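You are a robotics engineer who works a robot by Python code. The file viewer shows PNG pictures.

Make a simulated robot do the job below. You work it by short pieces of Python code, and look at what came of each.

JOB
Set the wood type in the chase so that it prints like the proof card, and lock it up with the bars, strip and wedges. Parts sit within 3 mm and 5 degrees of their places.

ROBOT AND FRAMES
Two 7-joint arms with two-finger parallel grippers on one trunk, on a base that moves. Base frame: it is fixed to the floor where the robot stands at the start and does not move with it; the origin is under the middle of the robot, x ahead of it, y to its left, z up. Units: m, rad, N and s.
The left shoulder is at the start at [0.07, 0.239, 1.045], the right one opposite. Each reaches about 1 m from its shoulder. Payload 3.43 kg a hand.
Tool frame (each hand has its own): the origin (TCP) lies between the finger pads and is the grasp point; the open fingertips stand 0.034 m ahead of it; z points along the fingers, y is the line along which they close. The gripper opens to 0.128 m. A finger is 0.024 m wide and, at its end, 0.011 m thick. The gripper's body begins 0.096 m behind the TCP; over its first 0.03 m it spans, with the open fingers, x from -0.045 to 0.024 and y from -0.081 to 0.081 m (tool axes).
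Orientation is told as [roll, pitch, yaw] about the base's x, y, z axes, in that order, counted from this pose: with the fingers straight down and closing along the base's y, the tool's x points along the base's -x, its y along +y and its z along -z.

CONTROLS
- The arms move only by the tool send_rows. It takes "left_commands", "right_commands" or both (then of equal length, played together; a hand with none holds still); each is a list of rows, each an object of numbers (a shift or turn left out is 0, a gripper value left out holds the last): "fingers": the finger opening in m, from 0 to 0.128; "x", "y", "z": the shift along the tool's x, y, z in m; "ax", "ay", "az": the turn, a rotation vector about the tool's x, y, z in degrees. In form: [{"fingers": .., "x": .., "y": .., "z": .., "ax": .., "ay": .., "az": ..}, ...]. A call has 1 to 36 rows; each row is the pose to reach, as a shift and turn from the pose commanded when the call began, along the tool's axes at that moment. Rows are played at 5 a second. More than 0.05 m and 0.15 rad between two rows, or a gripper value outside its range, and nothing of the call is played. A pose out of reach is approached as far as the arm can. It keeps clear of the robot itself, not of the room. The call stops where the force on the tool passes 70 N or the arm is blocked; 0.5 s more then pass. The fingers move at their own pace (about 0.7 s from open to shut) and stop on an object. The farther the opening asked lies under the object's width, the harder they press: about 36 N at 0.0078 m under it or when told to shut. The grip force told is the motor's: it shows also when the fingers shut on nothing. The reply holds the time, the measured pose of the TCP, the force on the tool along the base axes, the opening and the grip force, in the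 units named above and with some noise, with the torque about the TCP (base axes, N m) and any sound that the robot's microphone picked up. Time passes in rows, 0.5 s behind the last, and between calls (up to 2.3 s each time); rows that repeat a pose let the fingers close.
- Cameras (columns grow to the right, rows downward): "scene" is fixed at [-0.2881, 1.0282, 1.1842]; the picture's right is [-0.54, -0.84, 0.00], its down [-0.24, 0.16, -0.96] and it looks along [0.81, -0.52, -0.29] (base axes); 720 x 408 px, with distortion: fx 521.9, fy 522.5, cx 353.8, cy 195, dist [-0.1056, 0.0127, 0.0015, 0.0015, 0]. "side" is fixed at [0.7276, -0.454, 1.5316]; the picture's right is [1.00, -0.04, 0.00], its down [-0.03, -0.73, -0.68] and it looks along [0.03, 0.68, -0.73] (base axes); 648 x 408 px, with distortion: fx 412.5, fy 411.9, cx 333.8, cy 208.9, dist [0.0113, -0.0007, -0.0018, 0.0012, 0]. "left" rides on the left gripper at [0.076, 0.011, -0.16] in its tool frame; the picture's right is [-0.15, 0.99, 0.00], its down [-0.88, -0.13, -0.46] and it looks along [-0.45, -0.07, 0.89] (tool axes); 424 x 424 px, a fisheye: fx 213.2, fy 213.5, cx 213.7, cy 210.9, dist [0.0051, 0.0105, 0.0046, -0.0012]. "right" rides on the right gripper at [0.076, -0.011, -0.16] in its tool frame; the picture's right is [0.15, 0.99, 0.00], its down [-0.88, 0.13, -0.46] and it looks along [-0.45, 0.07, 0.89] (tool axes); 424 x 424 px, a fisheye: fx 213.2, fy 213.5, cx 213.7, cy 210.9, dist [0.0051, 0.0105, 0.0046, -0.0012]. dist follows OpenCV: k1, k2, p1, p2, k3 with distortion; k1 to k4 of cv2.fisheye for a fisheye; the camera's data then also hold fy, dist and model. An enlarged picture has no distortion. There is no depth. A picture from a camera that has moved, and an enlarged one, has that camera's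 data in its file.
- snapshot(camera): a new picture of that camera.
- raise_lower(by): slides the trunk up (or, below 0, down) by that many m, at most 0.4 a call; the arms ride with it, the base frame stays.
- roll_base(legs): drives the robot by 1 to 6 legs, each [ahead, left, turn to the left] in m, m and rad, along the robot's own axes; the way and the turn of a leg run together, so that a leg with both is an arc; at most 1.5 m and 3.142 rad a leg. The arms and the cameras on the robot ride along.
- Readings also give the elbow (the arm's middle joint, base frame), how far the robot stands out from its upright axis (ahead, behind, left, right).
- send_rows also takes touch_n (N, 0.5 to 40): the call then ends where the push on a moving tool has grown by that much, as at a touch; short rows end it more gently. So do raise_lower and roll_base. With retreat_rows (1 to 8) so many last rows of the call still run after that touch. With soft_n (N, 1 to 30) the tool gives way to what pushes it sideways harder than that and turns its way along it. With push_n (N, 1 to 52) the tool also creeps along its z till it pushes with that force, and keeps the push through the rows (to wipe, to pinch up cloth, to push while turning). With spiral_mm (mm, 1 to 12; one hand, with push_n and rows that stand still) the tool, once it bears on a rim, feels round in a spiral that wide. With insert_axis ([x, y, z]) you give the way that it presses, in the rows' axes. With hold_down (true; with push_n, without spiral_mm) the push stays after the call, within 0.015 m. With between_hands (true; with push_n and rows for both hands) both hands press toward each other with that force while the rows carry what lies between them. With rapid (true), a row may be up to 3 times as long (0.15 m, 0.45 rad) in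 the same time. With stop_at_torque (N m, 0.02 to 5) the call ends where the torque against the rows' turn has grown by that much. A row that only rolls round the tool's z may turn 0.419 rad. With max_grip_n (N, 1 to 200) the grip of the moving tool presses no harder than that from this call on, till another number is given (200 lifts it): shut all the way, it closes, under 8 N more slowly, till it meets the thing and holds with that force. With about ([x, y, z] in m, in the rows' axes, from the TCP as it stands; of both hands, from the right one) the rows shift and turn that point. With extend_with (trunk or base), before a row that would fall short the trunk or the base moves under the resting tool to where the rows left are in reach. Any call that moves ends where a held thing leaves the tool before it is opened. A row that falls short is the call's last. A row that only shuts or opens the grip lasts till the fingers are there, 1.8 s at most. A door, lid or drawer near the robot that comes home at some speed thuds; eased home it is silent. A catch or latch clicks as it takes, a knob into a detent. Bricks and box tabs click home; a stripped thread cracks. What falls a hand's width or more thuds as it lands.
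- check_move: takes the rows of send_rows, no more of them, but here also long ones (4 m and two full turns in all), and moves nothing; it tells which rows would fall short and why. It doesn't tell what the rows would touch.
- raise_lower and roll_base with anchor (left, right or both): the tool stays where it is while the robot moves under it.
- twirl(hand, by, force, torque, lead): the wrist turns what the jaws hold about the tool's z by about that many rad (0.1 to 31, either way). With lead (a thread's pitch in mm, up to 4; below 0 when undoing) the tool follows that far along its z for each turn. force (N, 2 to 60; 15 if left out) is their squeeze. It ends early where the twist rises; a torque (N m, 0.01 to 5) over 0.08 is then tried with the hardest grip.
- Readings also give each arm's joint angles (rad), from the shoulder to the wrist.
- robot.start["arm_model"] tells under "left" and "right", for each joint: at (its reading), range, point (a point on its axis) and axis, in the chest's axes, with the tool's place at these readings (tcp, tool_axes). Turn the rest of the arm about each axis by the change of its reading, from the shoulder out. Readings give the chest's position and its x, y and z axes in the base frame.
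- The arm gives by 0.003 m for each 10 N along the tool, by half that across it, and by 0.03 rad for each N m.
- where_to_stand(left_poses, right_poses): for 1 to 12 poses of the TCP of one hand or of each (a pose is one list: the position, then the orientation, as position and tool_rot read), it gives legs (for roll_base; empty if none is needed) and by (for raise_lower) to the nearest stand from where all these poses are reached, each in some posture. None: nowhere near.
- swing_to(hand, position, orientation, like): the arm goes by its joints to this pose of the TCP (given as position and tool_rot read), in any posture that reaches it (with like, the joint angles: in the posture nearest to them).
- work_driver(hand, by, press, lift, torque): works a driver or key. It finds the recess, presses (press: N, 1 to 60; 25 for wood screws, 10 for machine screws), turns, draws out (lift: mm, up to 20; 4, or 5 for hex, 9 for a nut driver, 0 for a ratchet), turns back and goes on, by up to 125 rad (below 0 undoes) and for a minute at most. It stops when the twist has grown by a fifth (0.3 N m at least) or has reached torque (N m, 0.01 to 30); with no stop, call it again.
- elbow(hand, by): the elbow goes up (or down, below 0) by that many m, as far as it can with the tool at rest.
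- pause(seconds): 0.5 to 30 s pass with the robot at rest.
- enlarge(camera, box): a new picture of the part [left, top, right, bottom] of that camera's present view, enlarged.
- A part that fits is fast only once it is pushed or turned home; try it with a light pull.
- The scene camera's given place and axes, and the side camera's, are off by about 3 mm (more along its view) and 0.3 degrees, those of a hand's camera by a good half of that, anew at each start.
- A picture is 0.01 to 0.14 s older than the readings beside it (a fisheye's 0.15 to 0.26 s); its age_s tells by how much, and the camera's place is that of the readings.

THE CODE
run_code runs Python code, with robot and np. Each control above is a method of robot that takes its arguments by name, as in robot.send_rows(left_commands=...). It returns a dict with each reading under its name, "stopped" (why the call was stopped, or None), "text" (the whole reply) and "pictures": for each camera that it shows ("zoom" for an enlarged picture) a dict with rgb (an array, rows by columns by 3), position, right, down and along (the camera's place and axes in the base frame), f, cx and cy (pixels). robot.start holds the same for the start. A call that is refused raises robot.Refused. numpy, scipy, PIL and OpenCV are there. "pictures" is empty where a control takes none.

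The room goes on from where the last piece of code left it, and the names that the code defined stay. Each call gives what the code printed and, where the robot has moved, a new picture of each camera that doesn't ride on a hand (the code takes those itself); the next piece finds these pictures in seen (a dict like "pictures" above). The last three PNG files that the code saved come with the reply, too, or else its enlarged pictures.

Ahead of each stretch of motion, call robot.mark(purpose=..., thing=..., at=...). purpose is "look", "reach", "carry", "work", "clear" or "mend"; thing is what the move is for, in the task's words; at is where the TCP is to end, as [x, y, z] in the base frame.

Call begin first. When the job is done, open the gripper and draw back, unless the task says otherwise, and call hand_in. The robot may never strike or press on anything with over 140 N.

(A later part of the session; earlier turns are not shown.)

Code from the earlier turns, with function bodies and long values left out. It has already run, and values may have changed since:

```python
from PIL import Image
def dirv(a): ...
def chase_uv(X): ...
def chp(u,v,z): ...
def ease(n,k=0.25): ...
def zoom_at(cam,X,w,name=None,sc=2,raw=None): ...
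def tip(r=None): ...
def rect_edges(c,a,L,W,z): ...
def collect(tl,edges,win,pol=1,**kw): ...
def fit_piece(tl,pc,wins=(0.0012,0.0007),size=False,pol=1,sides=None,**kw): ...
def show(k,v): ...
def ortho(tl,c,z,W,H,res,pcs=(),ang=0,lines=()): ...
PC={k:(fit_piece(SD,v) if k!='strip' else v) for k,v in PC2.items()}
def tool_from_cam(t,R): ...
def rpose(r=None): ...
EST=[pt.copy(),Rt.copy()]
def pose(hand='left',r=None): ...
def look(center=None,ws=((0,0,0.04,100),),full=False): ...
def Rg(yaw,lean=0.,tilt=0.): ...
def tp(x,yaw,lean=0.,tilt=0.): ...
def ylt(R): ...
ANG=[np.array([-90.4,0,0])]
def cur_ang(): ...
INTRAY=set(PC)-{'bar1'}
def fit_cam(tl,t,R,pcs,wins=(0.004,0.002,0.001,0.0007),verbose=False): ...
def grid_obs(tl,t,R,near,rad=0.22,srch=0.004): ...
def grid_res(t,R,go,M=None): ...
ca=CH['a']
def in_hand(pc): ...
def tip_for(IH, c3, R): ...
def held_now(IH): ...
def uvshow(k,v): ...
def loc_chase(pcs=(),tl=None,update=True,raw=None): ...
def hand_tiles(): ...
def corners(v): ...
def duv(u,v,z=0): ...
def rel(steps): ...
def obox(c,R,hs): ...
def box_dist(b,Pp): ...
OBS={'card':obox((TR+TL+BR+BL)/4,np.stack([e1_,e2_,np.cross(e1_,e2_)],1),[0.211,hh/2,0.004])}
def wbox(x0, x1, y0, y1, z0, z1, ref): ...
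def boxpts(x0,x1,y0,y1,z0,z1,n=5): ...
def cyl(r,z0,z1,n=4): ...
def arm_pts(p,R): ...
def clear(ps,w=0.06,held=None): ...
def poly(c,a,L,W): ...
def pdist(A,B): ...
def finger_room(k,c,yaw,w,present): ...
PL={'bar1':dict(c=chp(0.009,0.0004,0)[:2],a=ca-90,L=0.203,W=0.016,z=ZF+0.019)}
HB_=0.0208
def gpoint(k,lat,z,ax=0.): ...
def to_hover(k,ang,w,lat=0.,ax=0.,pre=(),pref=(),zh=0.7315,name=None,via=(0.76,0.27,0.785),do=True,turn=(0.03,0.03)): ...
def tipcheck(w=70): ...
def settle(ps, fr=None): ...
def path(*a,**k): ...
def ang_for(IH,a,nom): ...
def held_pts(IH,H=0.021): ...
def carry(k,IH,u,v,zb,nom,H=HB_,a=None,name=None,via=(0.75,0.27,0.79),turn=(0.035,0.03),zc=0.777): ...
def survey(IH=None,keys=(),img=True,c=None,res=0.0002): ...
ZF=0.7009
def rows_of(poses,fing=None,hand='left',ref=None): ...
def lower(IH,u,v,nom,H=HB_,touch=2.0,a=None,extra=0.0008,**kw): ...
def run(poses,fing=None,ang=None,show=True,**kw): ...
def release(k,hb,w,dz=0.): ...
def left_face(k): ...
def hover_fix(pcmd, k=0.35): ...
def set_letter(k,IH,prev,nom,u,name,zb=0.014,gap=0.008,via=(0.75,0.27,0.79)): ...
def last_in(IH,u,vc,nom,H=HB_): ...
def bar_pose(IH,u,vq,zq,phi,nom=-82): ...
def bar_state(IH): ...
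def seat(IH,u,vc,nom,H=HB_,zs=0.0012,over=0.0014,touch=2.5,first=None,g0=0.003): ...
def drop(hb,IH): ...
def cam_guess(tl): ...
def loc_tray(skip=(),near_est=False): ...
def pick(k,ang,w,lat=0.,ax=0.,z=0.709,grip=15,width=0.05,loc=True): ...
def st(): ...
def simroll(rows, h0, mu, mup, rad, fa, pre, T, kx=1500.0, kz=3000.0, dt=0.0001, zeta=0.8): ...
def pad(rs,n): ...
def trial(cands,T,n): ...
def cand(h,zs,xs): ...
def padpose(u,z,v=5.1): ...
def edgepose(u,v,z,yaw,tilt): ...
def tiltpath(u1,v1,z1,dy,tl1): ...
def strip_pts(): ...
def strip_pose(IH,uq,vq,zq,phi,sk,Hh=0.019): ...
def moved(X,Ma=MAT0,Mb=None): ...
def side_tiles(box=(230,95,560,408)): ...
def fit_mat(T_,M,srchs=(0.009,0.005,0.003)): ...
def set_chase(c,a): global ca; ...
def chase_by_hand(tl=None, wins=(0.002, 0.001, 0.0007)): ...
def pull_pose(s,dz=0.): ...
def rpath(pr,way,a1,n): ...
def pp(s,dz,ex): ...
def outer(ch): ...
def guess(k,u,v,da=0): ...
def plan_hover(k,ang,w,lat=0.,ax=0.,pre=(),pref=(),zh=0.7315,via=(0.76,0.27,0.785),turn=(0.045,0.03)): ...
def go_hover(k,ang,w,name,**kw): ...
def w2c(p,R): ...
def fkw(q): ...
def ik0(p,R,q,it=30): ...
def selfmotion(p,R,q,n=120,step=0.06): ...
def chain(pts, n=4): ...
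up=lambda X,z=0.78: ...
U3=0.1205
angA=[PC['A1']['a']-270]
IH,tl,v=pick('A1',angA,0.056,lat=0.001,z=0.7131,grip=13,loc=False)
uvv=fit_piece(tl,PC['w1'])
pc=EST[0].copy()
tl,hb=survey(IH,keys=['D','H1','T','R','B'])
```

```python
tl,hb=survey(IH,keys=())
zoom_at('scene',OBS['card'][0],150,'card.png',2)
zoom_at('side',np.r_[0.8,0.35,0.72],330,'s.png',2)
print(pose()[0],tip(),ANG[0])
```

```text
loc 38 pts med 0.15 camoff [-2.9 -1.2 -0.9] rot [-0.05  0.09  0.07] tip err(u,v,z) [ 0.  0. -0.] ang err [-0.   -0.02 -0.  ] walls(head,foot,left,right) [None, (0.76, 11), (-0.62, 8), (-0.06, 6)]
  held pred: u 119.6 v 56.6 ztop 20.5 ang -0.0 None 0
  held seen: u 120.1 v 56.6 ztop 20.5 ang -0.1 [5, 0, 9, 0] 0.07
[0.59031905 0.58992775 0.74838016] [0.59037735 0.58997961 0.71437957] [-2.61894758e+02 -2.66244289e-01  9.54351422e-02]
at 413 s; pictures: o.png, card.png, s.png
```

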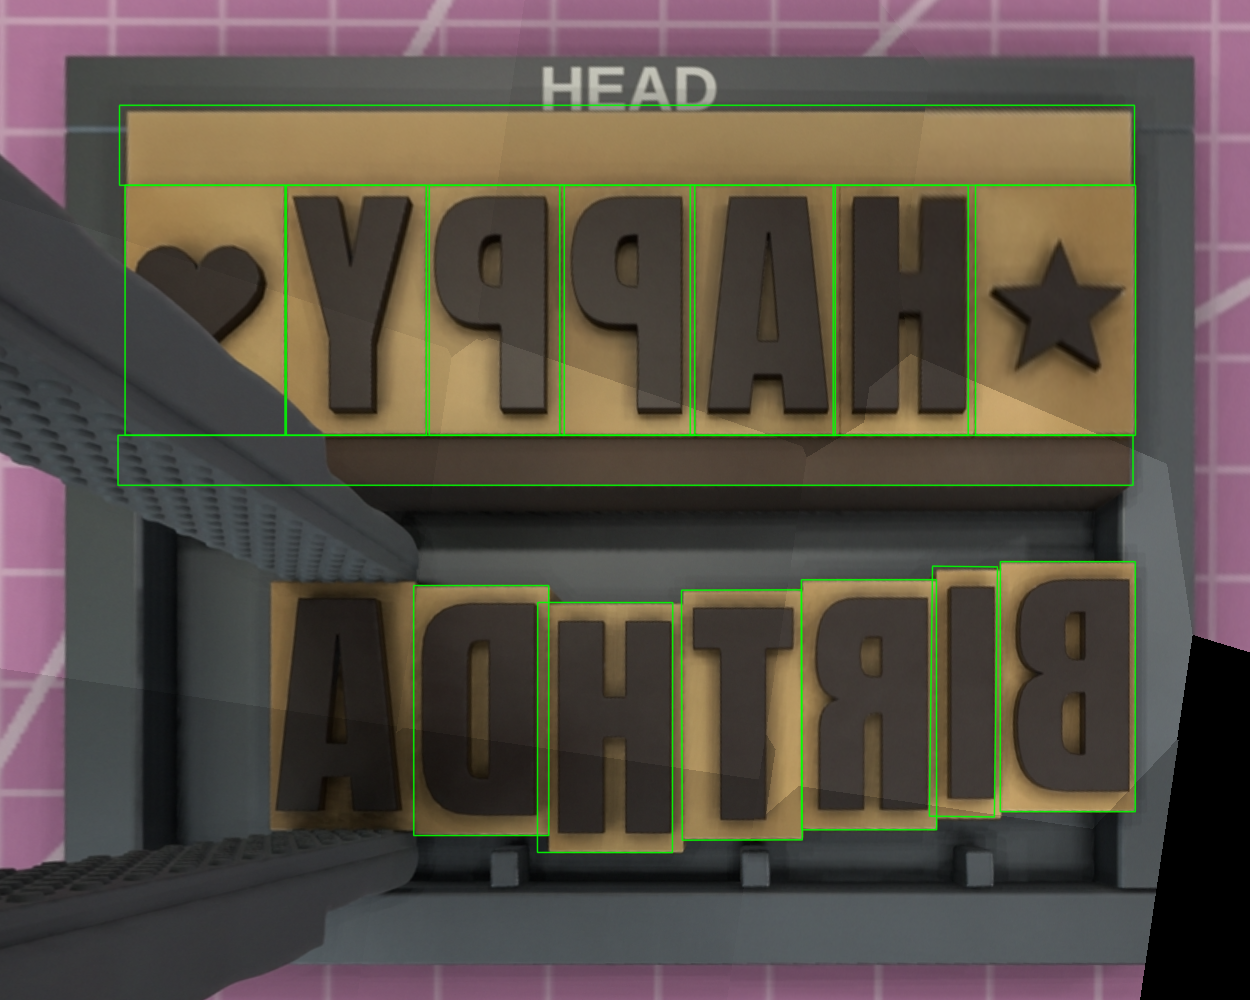

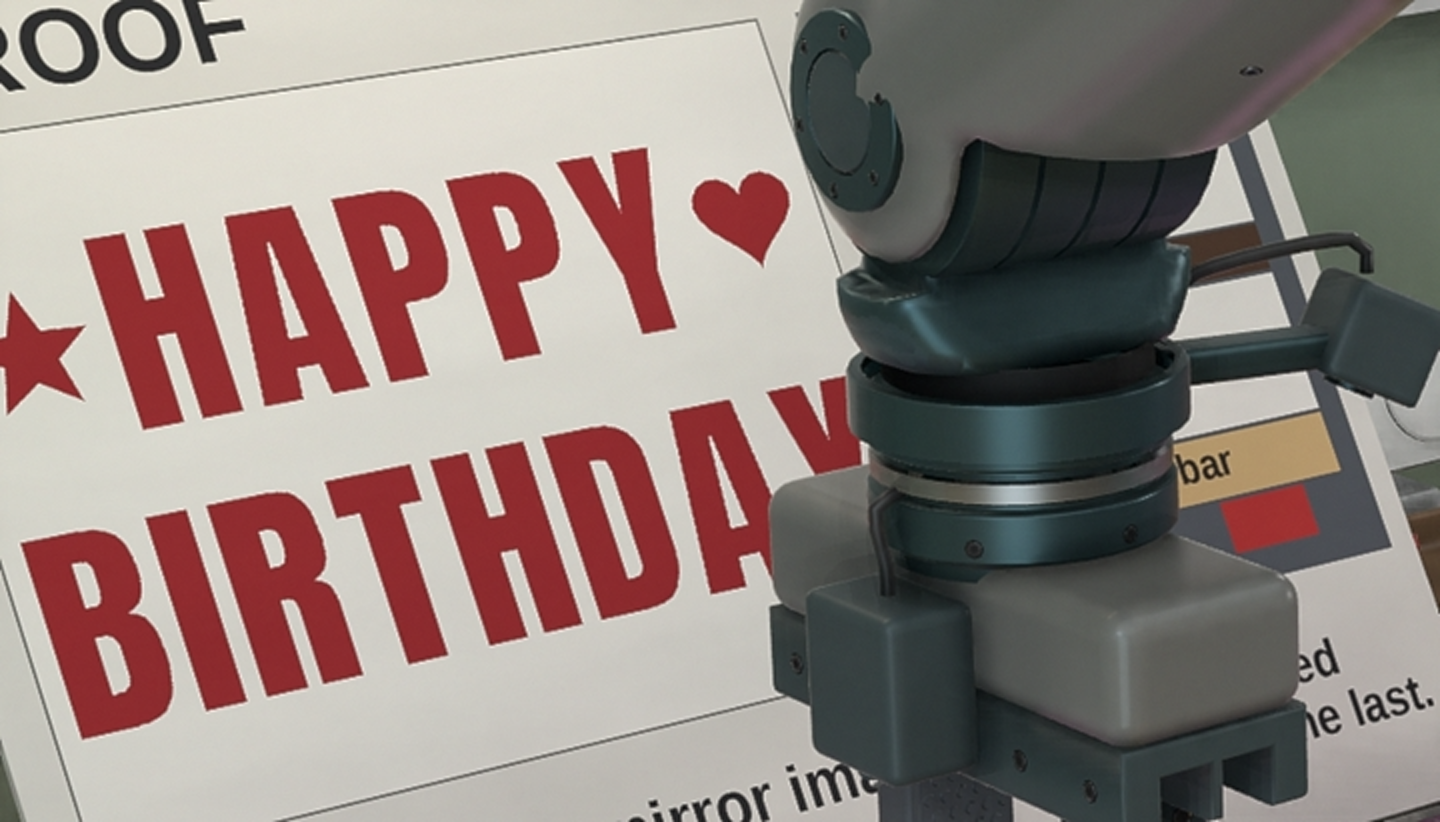

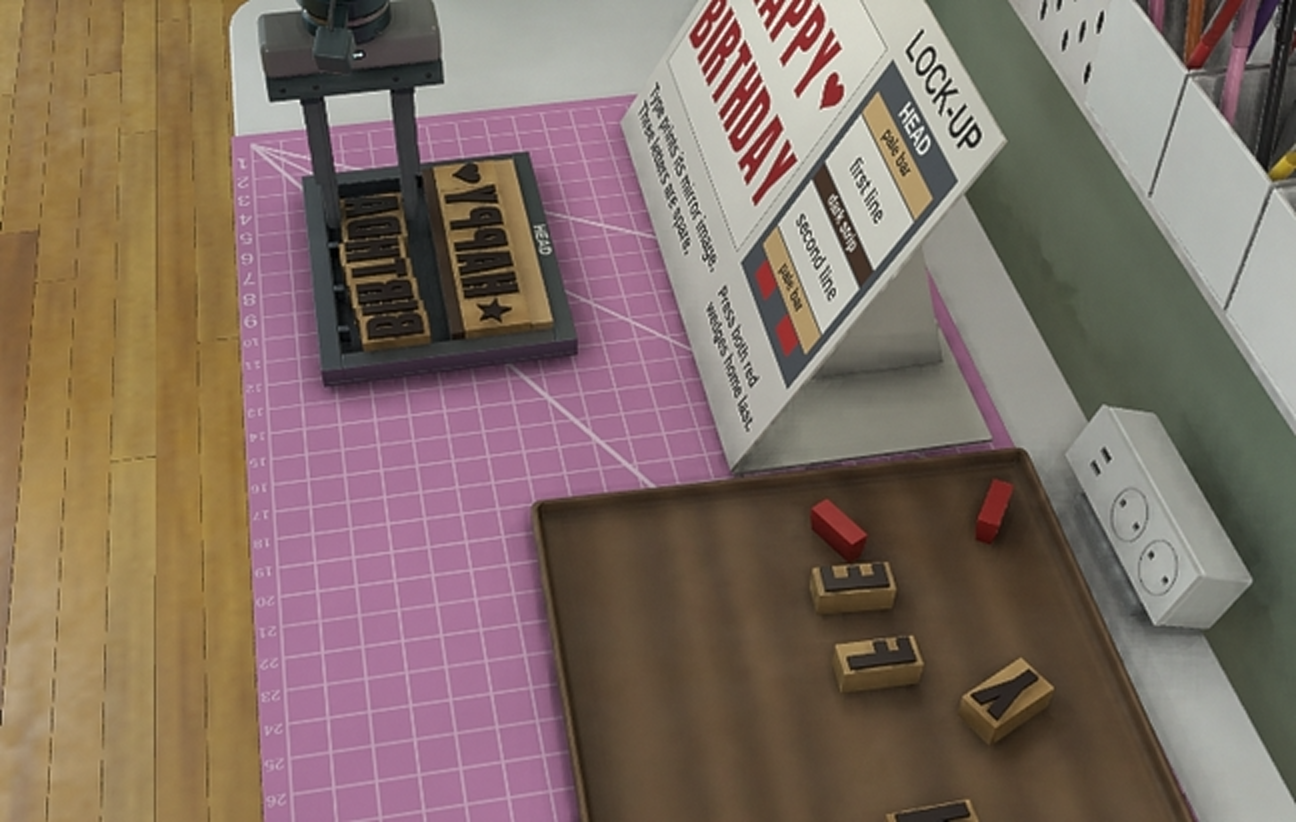

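```python
print(drop(hb,IH))
yaw=PC['Y2']['a']-90
print(finger_room('Y2',PC['Y2']['c'],yaw,0.058,INTRAY))
go_hover('Y2',[yaw],0.058,'letter Y',via=(0.78,0.25,0.785),**release('A1',dict(hb,a=ca),0.0555,drop(hb,IH)))
pc=EST[0].copy(); tl=loc_tray(); hover_fix(pc)
v=fit_piece(tl,PC['Y2']); print(v['c']-PC['Y2']['c'],v['a']-PC['Y2']['a'],v['n'])
Image.fromarray(ortho(tl,PC['Y2']['c'],0.7198,700,700,0.0002,[PC['Y2']],ang=PC['Y2']['a'])).save('o.png')
zoom_at('side',chp(0.08,0,0.715),120,'s.png',2)
```

```text
0
[(np.float64(32.6), 'F'), (np.float64(65.5), 'F')]
Y2 [-236.9] 22 rows; fingers from row 4 clearance ({'card': (0.056, 6), 'cups': (0.033, 11), 'tape': (0.037, 12)}, np.float64(0.643)) every row is in reach
t417.5 stop=- F [0.0, 0.0, -0.6] w 0.0582 g 0.1 q [74, 39, -67, 78, -105, 100, -13] el [0.73 0.31 0.95]
loc 0 grid, 99/99 edge; vs guess [-0.1 -0.8  0.1] rot [0.03 0.06 0.05] tip err [-0.6 -2.3  2.2]
[ 1.46061176e-06 -3.92318015e-07] 0.14963373788930312 [5, 5, 9, 9]
at 418 s; pictures: scene, side, o.png, s.png
```

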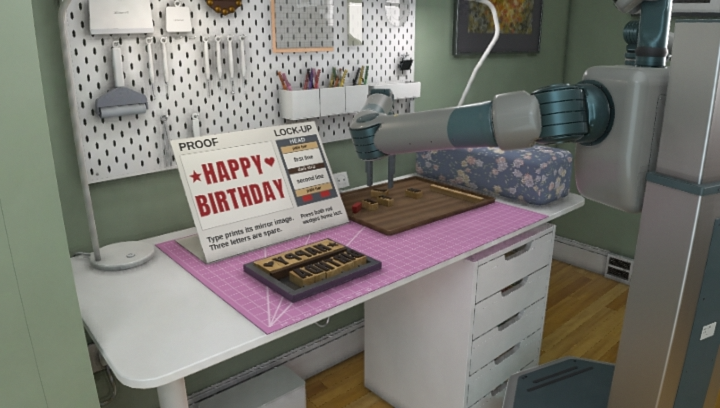

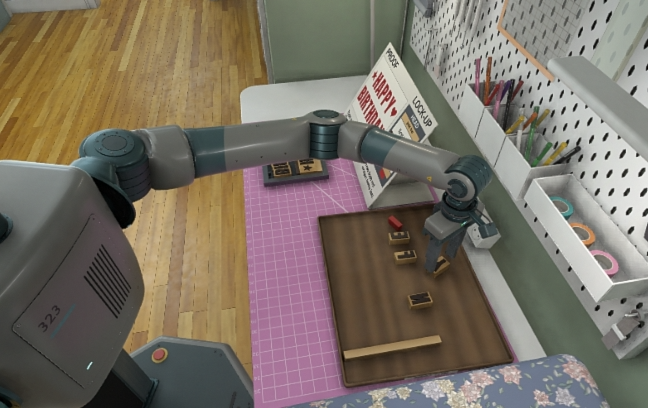

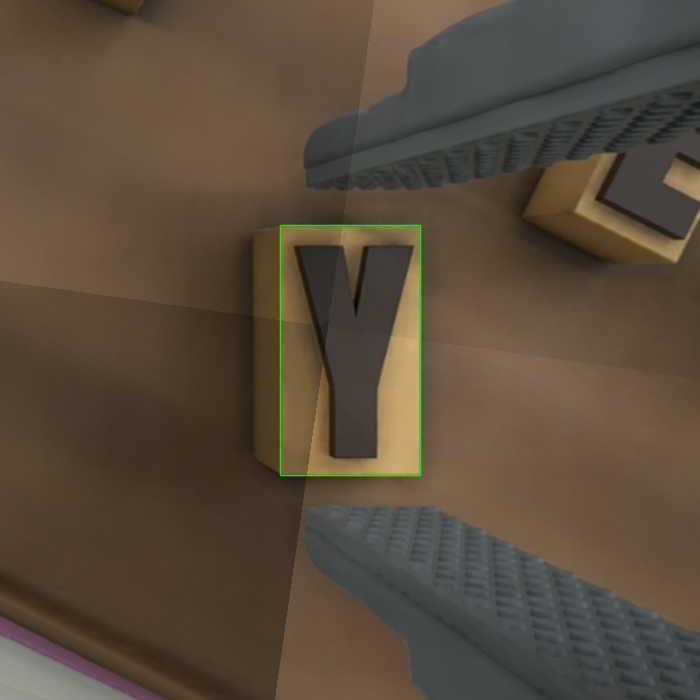

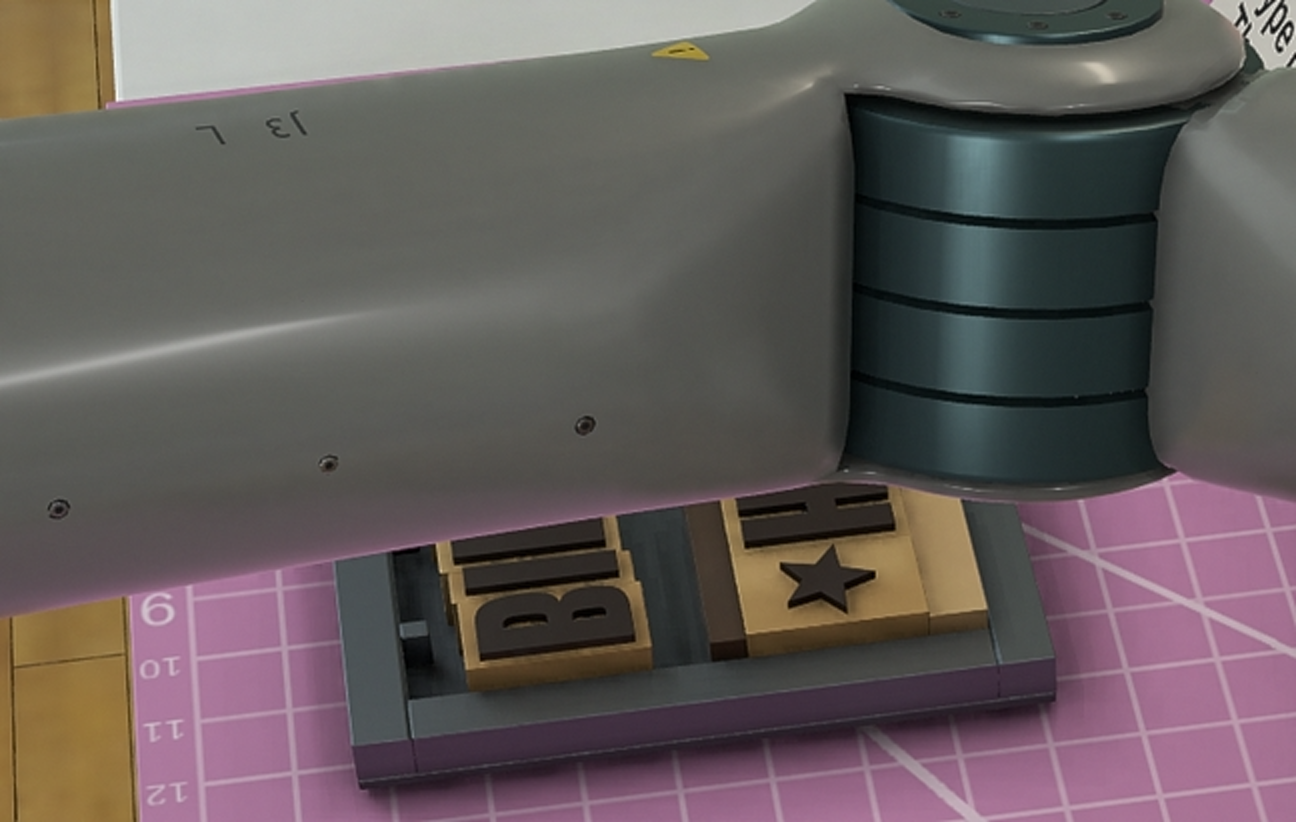

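```python
IH,tl,v=pick('Y2',[yaw],0.058,z=0.7131,grip=13,loc=False)
vY=left_face('A1')+PC['Y2']['W']/2
print(vY)
carry('Y2',IH,U3,vY+0.007,0.0195,[-82],name='letter Y')
pc=EST[0].copy(); tl,hb=survey(IH,keys=('A1','D','B')); hover_fix(pc)
```

```text
t419.1 stop=- F [-0.2, -0.7, -0.5] w 0.0582 g 0.0 q [72, 40, -67, 78, -106, 98, -13] el [0.73 0.32 0.95]
t420.5 stop=- F [-0.2, -0.23, -0.01] w 0.0494 g 10.3 q [73, 40, -67, 78, -106, 98, -14] el [0.73 0.32 0.95]
loc 0 grid, 23/23 edge; vs guess [-1.1  0.4 -0.3] rot [-0.03  0.05  0.1 ] tip err [-0.9  0.6  0.7]
 in hand (tool x,y,z mm) [ 1.   0.3 -6. ] ang -0.32 [0, 5, 9, 9]
0.08511505407895852
Y2 26 rows, clearance ({'cups': (0.028, 1), 'tape': (0.037, 1)}, np.float64(0.642))
t425.9 stop=- F [-1.0, -0.3, -1.1] w 0.0494 g 11.0 q [64, 118, -85, 99, -80, 69, 88] el [0.28 0.54 1.11]
loc 40 pts med 0.11 camoff [ 1.3 -1.5 -0.9] rot [ 0.02 -0.08  0.04] tip err(u,v,z) [-1.4  0.5 -4.4] ang err [-0.19 -0.15  0.03] walls(head,foot,left,right) [None, (-0.03, 7), (0.29, 11), None]
  A1: u 119.9 v 57.7 ztop 20.8 ang -0.1 [5, 5, 1, 9] 0.05
  D: u 120.8 v 29.0 ztop 20.8 ang -0.2 [5, 5, 9, 0] 0.05
  B: u 116.0 v -88.5 ztop 20.8 ang -0.0 0 0.08
  held pred: u 119.1 v 92.6 ztop 35.9 ang 0.0 None 0
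  held seen: u 119.9 v 92.7 ztop 35.9 ang -0.1 [3, 0, 0, 9] 0.06
at 426 s; pictures: scene, side, o.png
```

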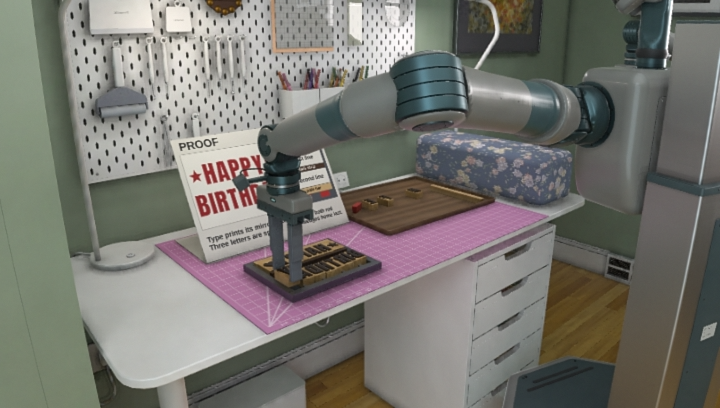

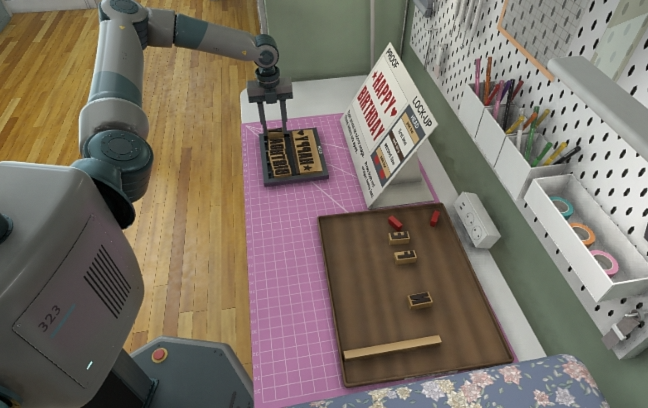

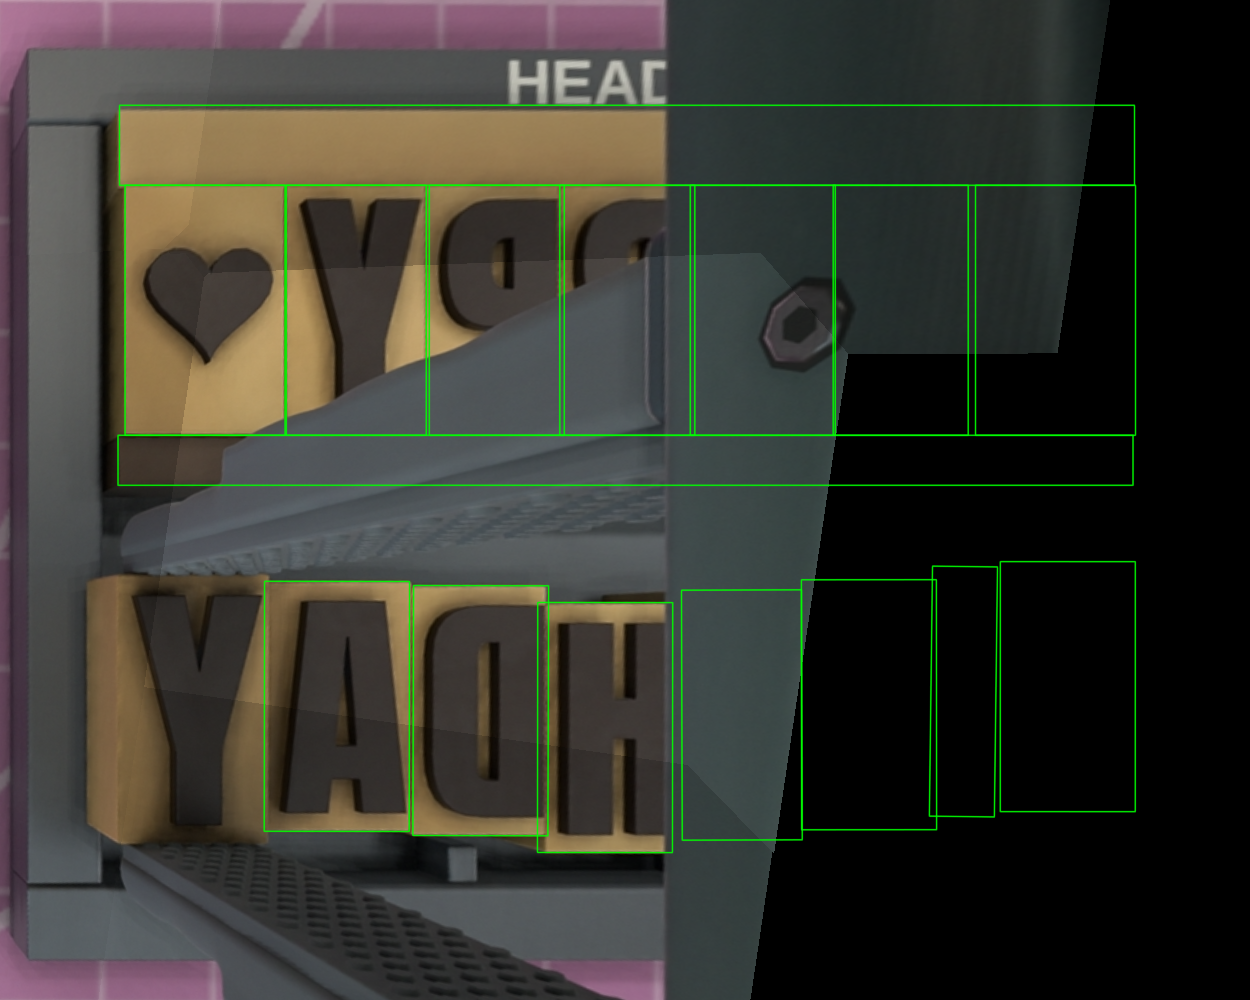

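```python
vY=left_face('A1')+PC['Y2']['W']/2-0.0004
print(vY,held_now(IH)['z']-ZF-HB_)
last_in(IH,U3-0.0005,vY,[-82])
tl,hb=survey(IH,keys=('A1','D'))
print(drop(hb,IH))
```

```text
0.0858245056361161 0.016634198403553443
t428.3 stop=stopped in row 9 (left hand): the force on the tool changed  F [0.1, 1.1, 0.5] w 0.0494 g 10.7 q [63, 117, -87, 100, -81, 67, 89] el [0.28 0.54 1.11]
loc 38 pts med 0.11 camoff [ 2.3 -1.6 -1. ] rot [0.21 0.05 0.09] tip err(u,v,z) [-1.3  0.1 -2.9] ang err [-0.03 -0.03 -0.01] walls(head,foot,left,right) [None, (-0.17, 8), (0.23, 13), None]
  A1: u 119.9 v 57.6 ztop 20.8 ang -0.1 [5, 5, 0, 9] 0.09
  D: u 120.8 v 29.0 ztop 20.8 ang -0.2 [5, 5, 9, 0] 0.06
  held pred: u 118.6 v 86.5 ztop 20.8 ang -0.0 None 0
  held seen: u 119.4 v 86.6 ztop 20.8 ang -0.1 [4, 0, 9, 9] 0.07
0
at 428 s; pictures: scene, side, o.png
```

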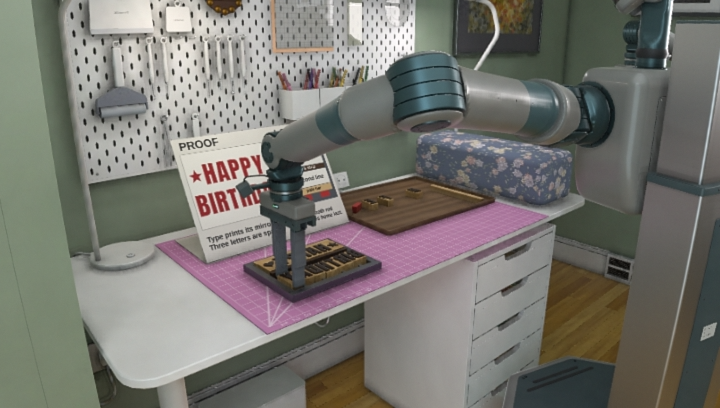

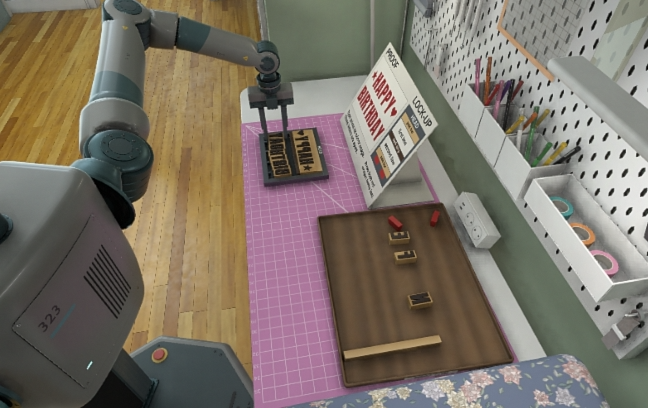

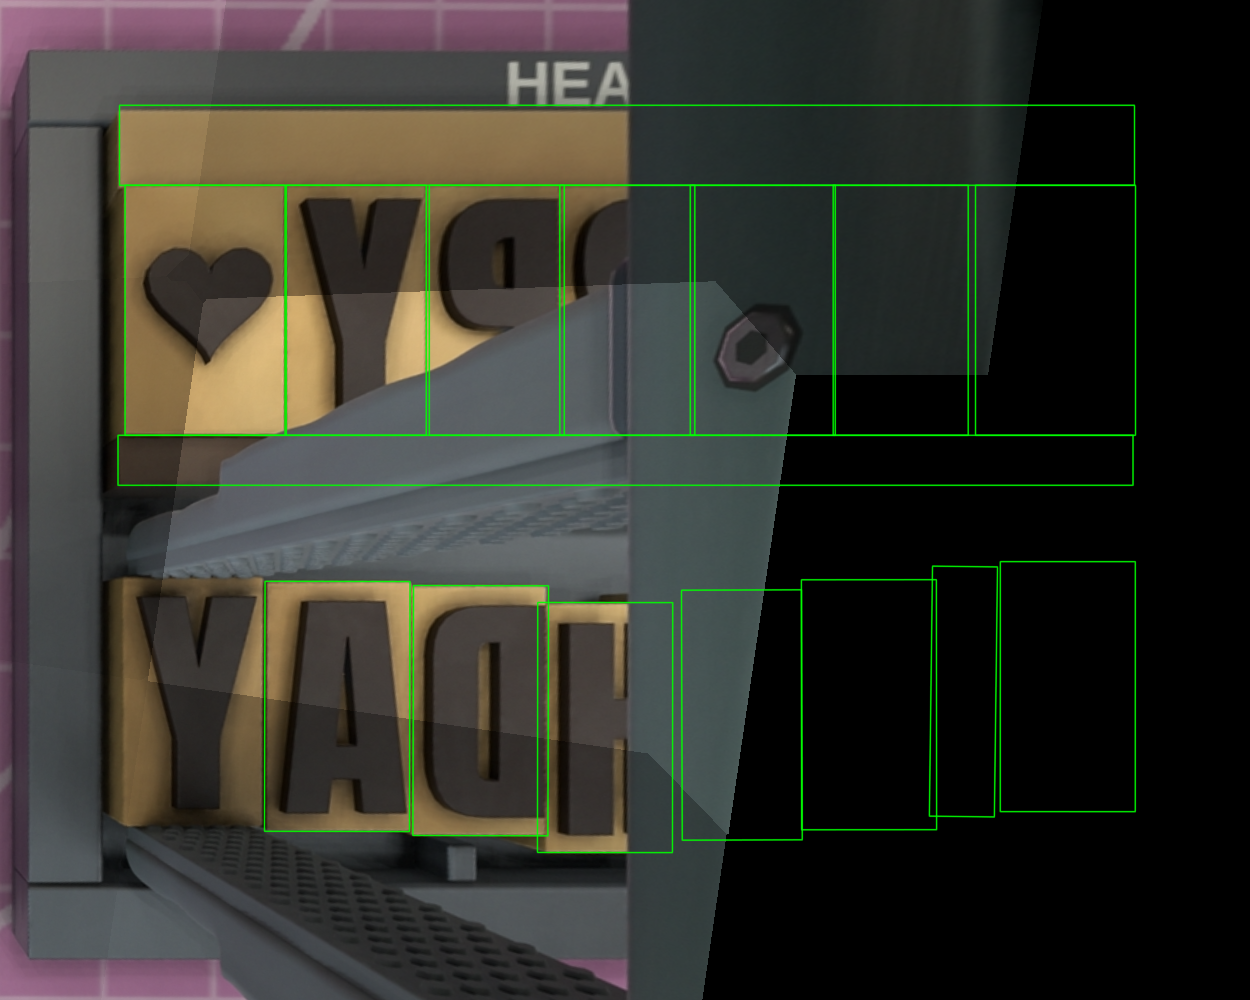

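```python
Image.fromarray(ortho(tl,chp(0.15,0.06,0)[:2],ZF+0.0126,1200,600,0.0001,[],ang=ca)).point(lambda x:min(255,int(255*(x/140)**0.8))).save('o.png')
zoom_at('side',chp(0.15,-0.045,0.708),45,'s.png',2)
zoom_at('scene',chp(0.15,0.0,0.708),110,'s2.png',2)
if PC['bar2']['a']>-90: PC['bar2']['a']-=180
yaw=PC['bar2']['a']
_=plan_hover('bar2',[yaw],0.034,via=(0.74,0.22,0.79),pre=[pose()],pref=[0.0555])
```

```text
bar2 [-172.3] 25 rows; fingers from row 4 clearance ({'cover': (0.056, 16)}, np.float64(0.551)) every row is in reach
at 428 s; pictures: scene, side, o.png, s.png, s2.png
```

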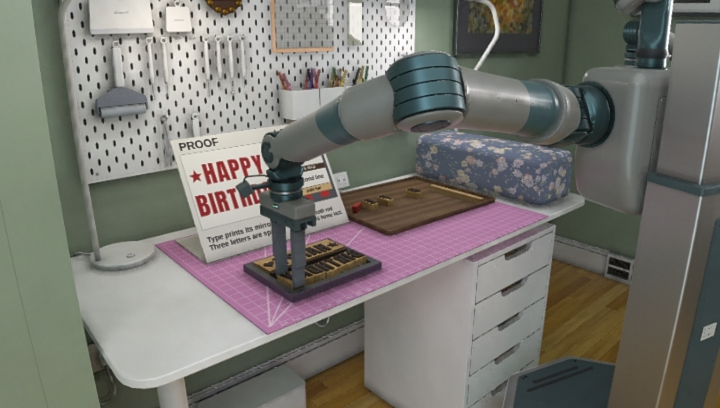

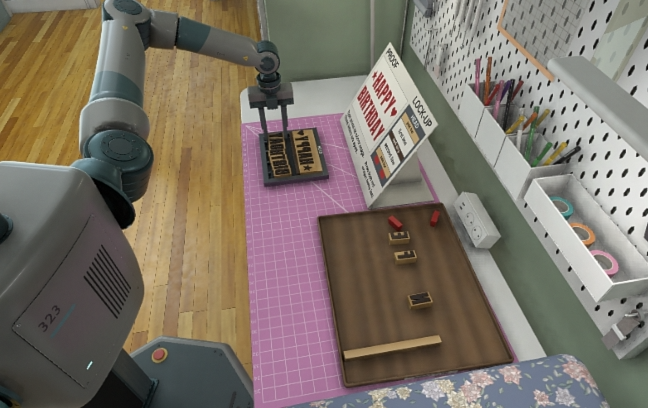

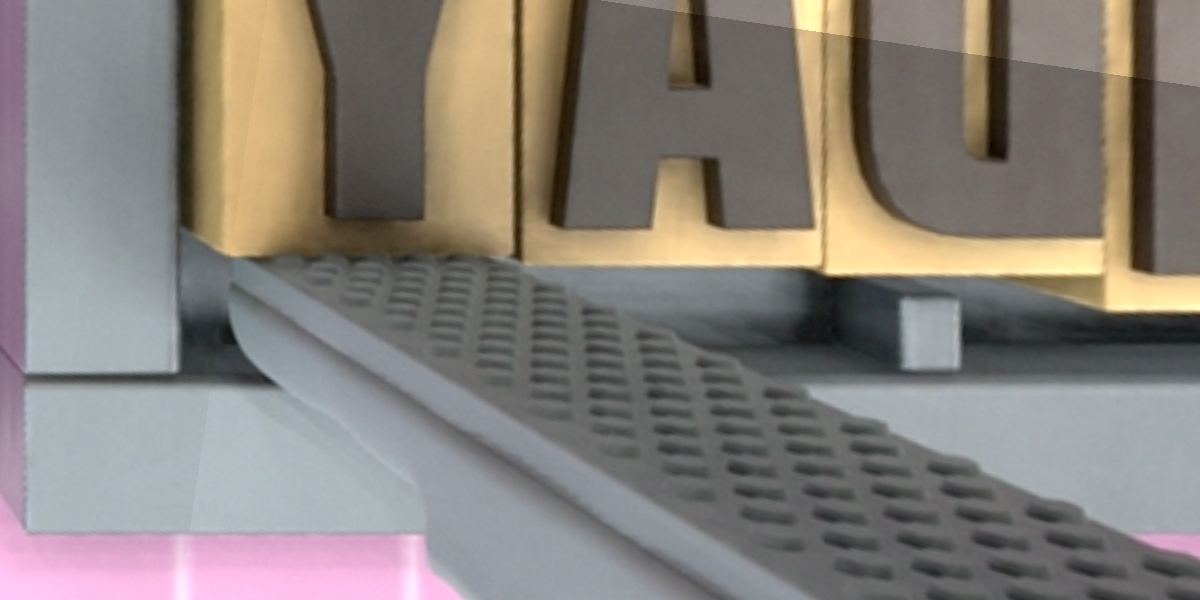

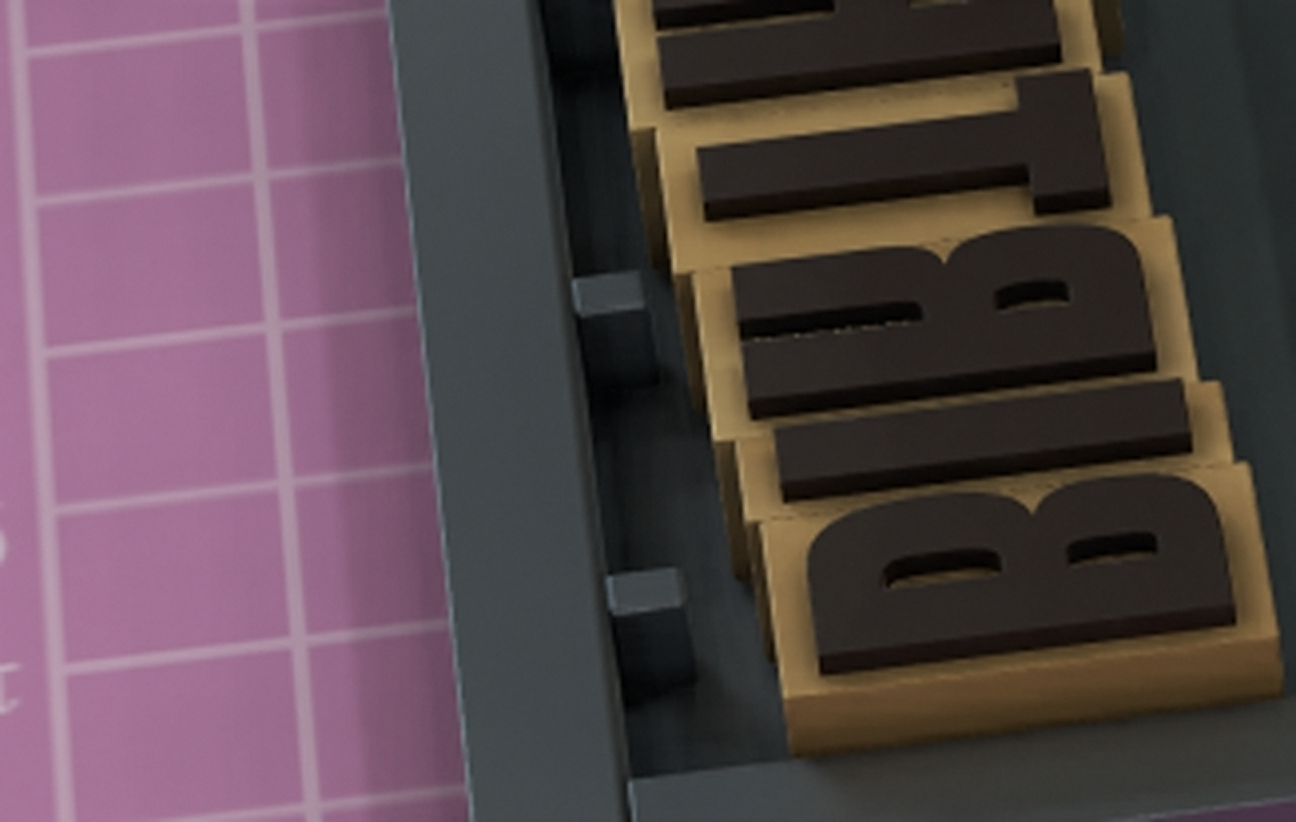

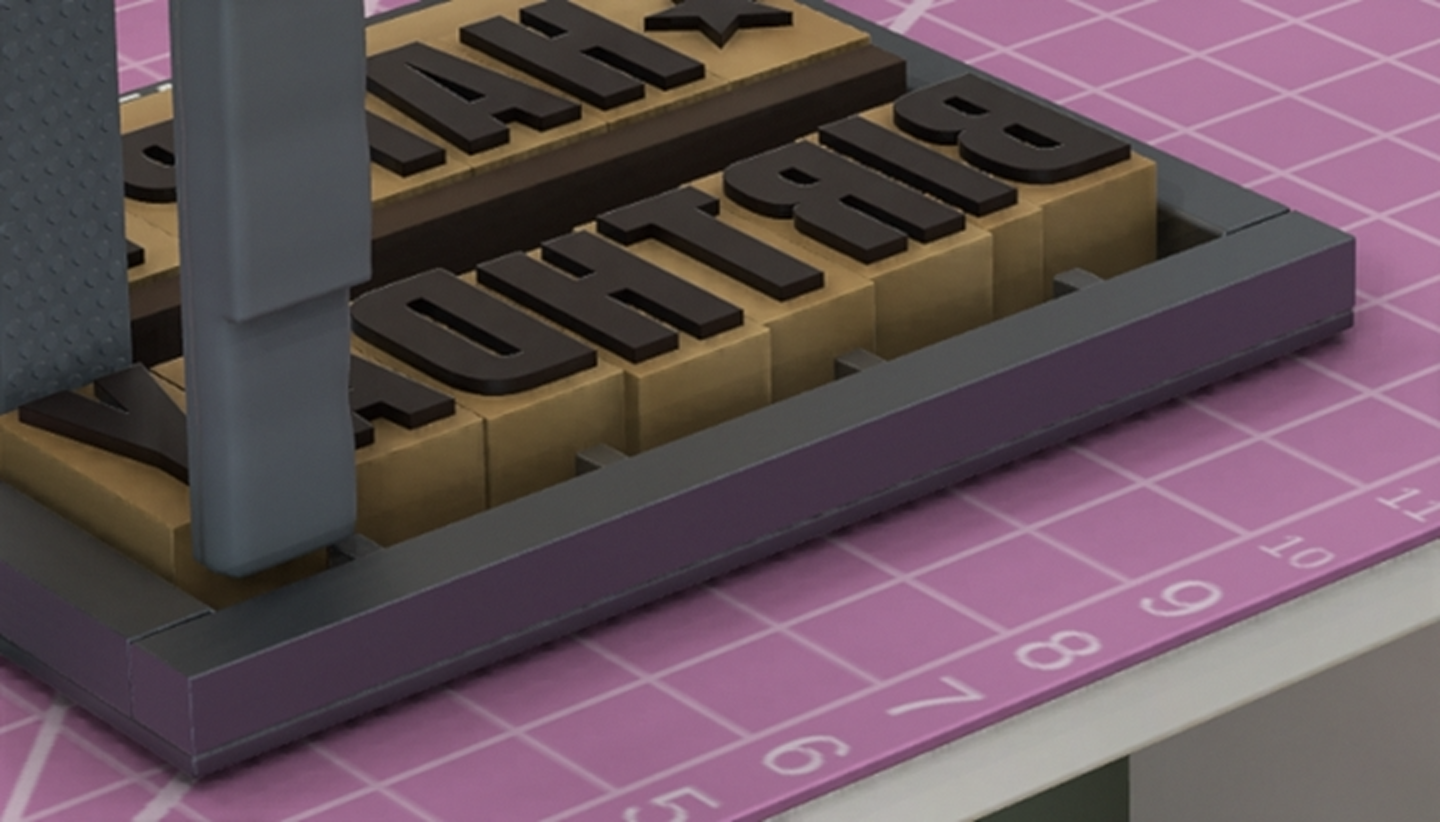

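```python
go_hover('bar2',[yaw],0.034,'pale bar (foot)',via=(0.74,0.22,0.79),**release('Y2',dict(hb,a=ca),0.0555,0))
pc=EST[0].copy(); tl=loc_tray(); hover_fix(pc)
v=fit_piece(tl,PC['bar2'],wins=(0.002,0.001,0.0007)); print(v['c']-PC['bar2']['c'],v['a']-PC['bar2']['a'],v['n'])
Image.fromarray(ortho(tl,PC['bar2']['c'],0.718,1250,700,0.0002,[PC['bar2']],ang=PC['bar2']['a']+90)).save('o.png')
zoom_at('scene',chp(0.08,0,0.715),170,'s.png',2)
```

```text
bar2 [-172.3] 25 rows; fingers from row 4 clearance ({'cover': (0.056, 16)}, np.float64(0.551)) every row is in reach
t434.6 stop=- F [0.1, 0.5, 0.3] w 0.0342 g 0.0 q [78, 28, -78, 100, -99, 98, 87] el [0.77 0.23 0.96]
loc 0 grid, 78/79 edge; vs guess [-1.3 -0.5  0. ] rot [-0.08  0.01  0.12] tip err [0.1 1.  2.1]
[ 1.33991966e-05 -6.62672263e-07] -0.0060640920414698485 [3, 3, 40, 40]
at 435 s; pictures: scene, side, o.png, s.png
```

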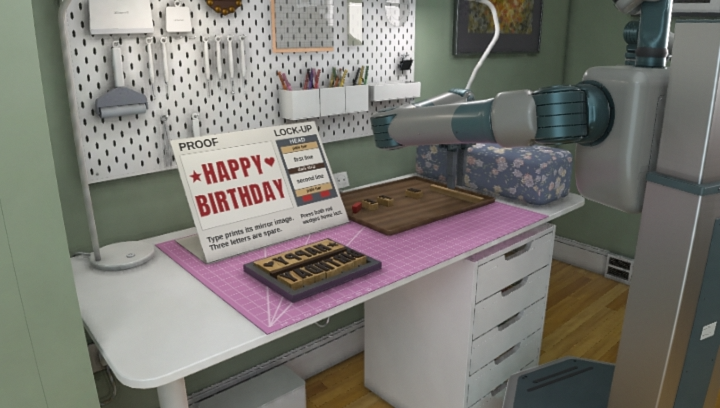

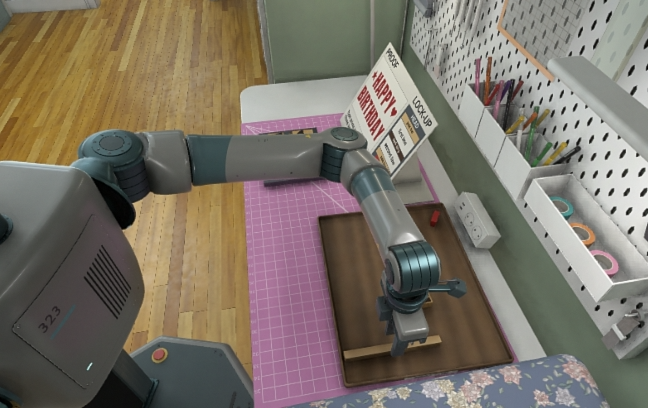

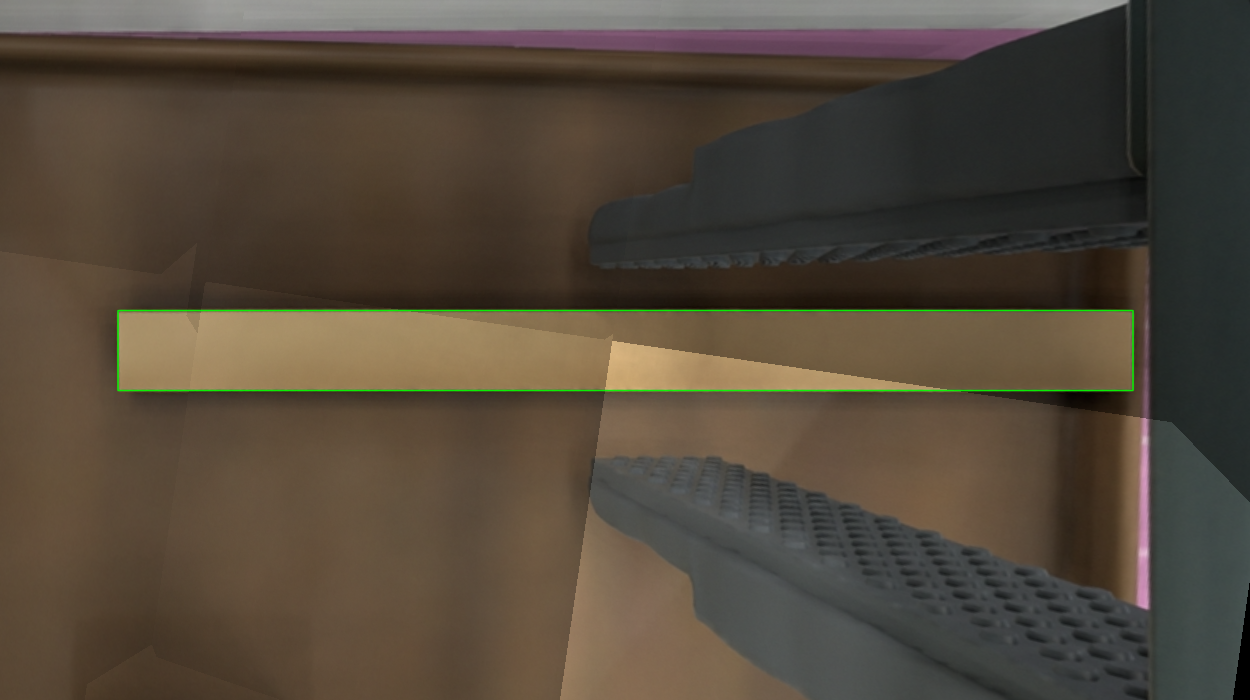

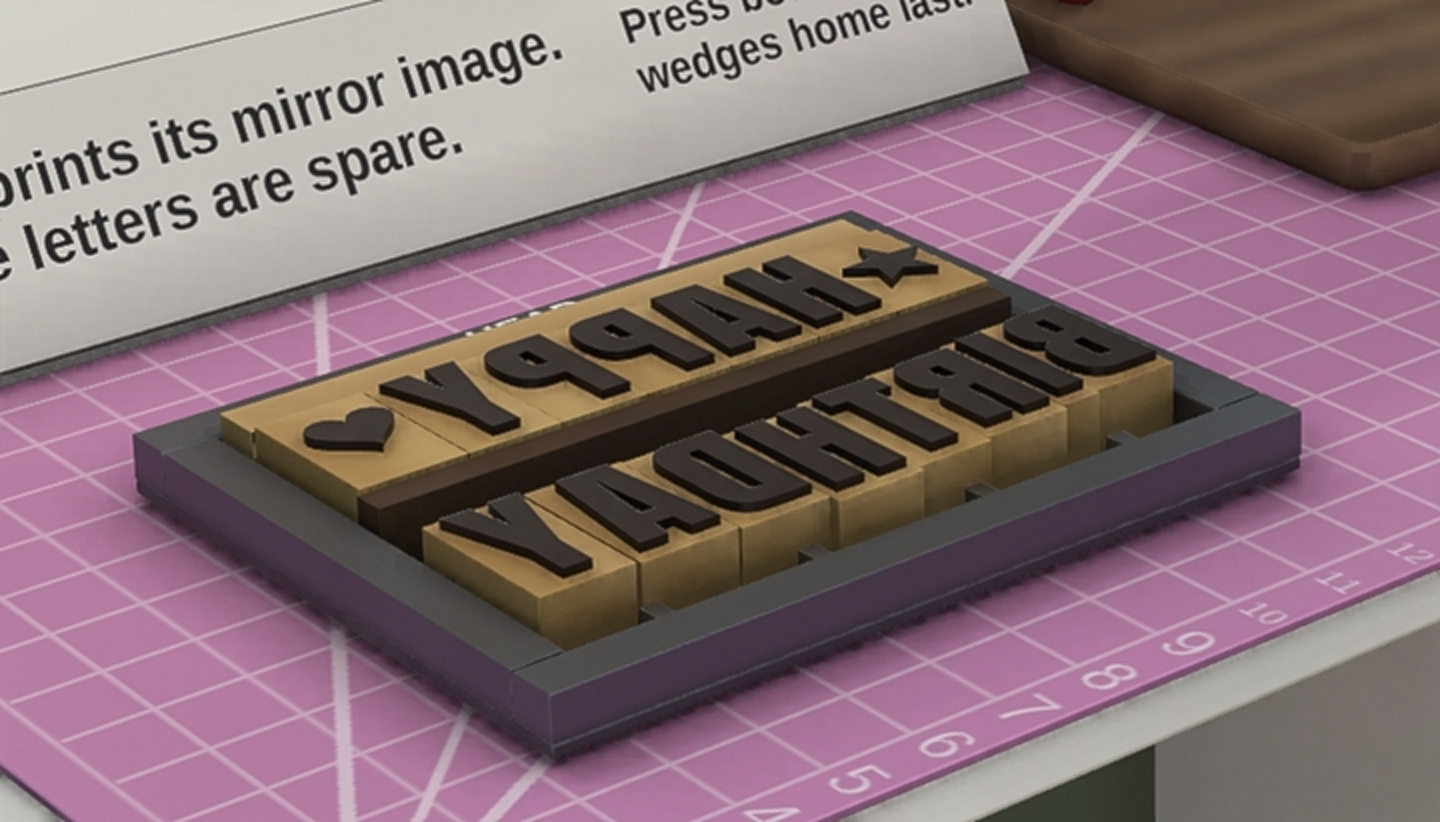

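```python
z=0.7118; ang=[yaw]
g=gpoint('bar2',0,z); t0=tip(); n=max(3,int((t0[2]-z)/0.006))
pts=[np.r_[g[:2],t0[2]-0.002]]+[np.r_[g[:2],t0[2]-0.002+(z-t0[2]+0.002)*s] for s in ease(n)]
ps=[tp(q,*ang) for q in pts]
r=run(ps+[ps[-1]],[0.026]*(len(ps)+1),ang=ang,touch_n=4); assert not r['stopped']
tl=loc_tray(near_est=True)
print(tip(), (tip()-g)@dirv(yaw+90),(tip()-g)@dirv(yaw), 'depth',0.718-tip()[2])
zoom_at('side',np.r_[PC['bar2']['c'],0.715],60,'s.png',2)
```

```text
t436.1 stop=- F [0.1, -0.5, 0.4] w 0.0256 g 0.0 q [76, 28, -79, 100, -101, 96, 87] el [0.77 0.23 0.95]
loc 0 grid, 73/77 edge; vs guess [-1.1  0.4  0.4] rot [-0.06 -0.06  0.21] tip err [-0.6 -0.1  1.4]
[ 0.86247735 -0.0933077   0.71316727] 1.0701725461545057e-06 0.000642693027128792 depth 0.004832727893551159
at 436 s; pictures: scene, side, s.png
```

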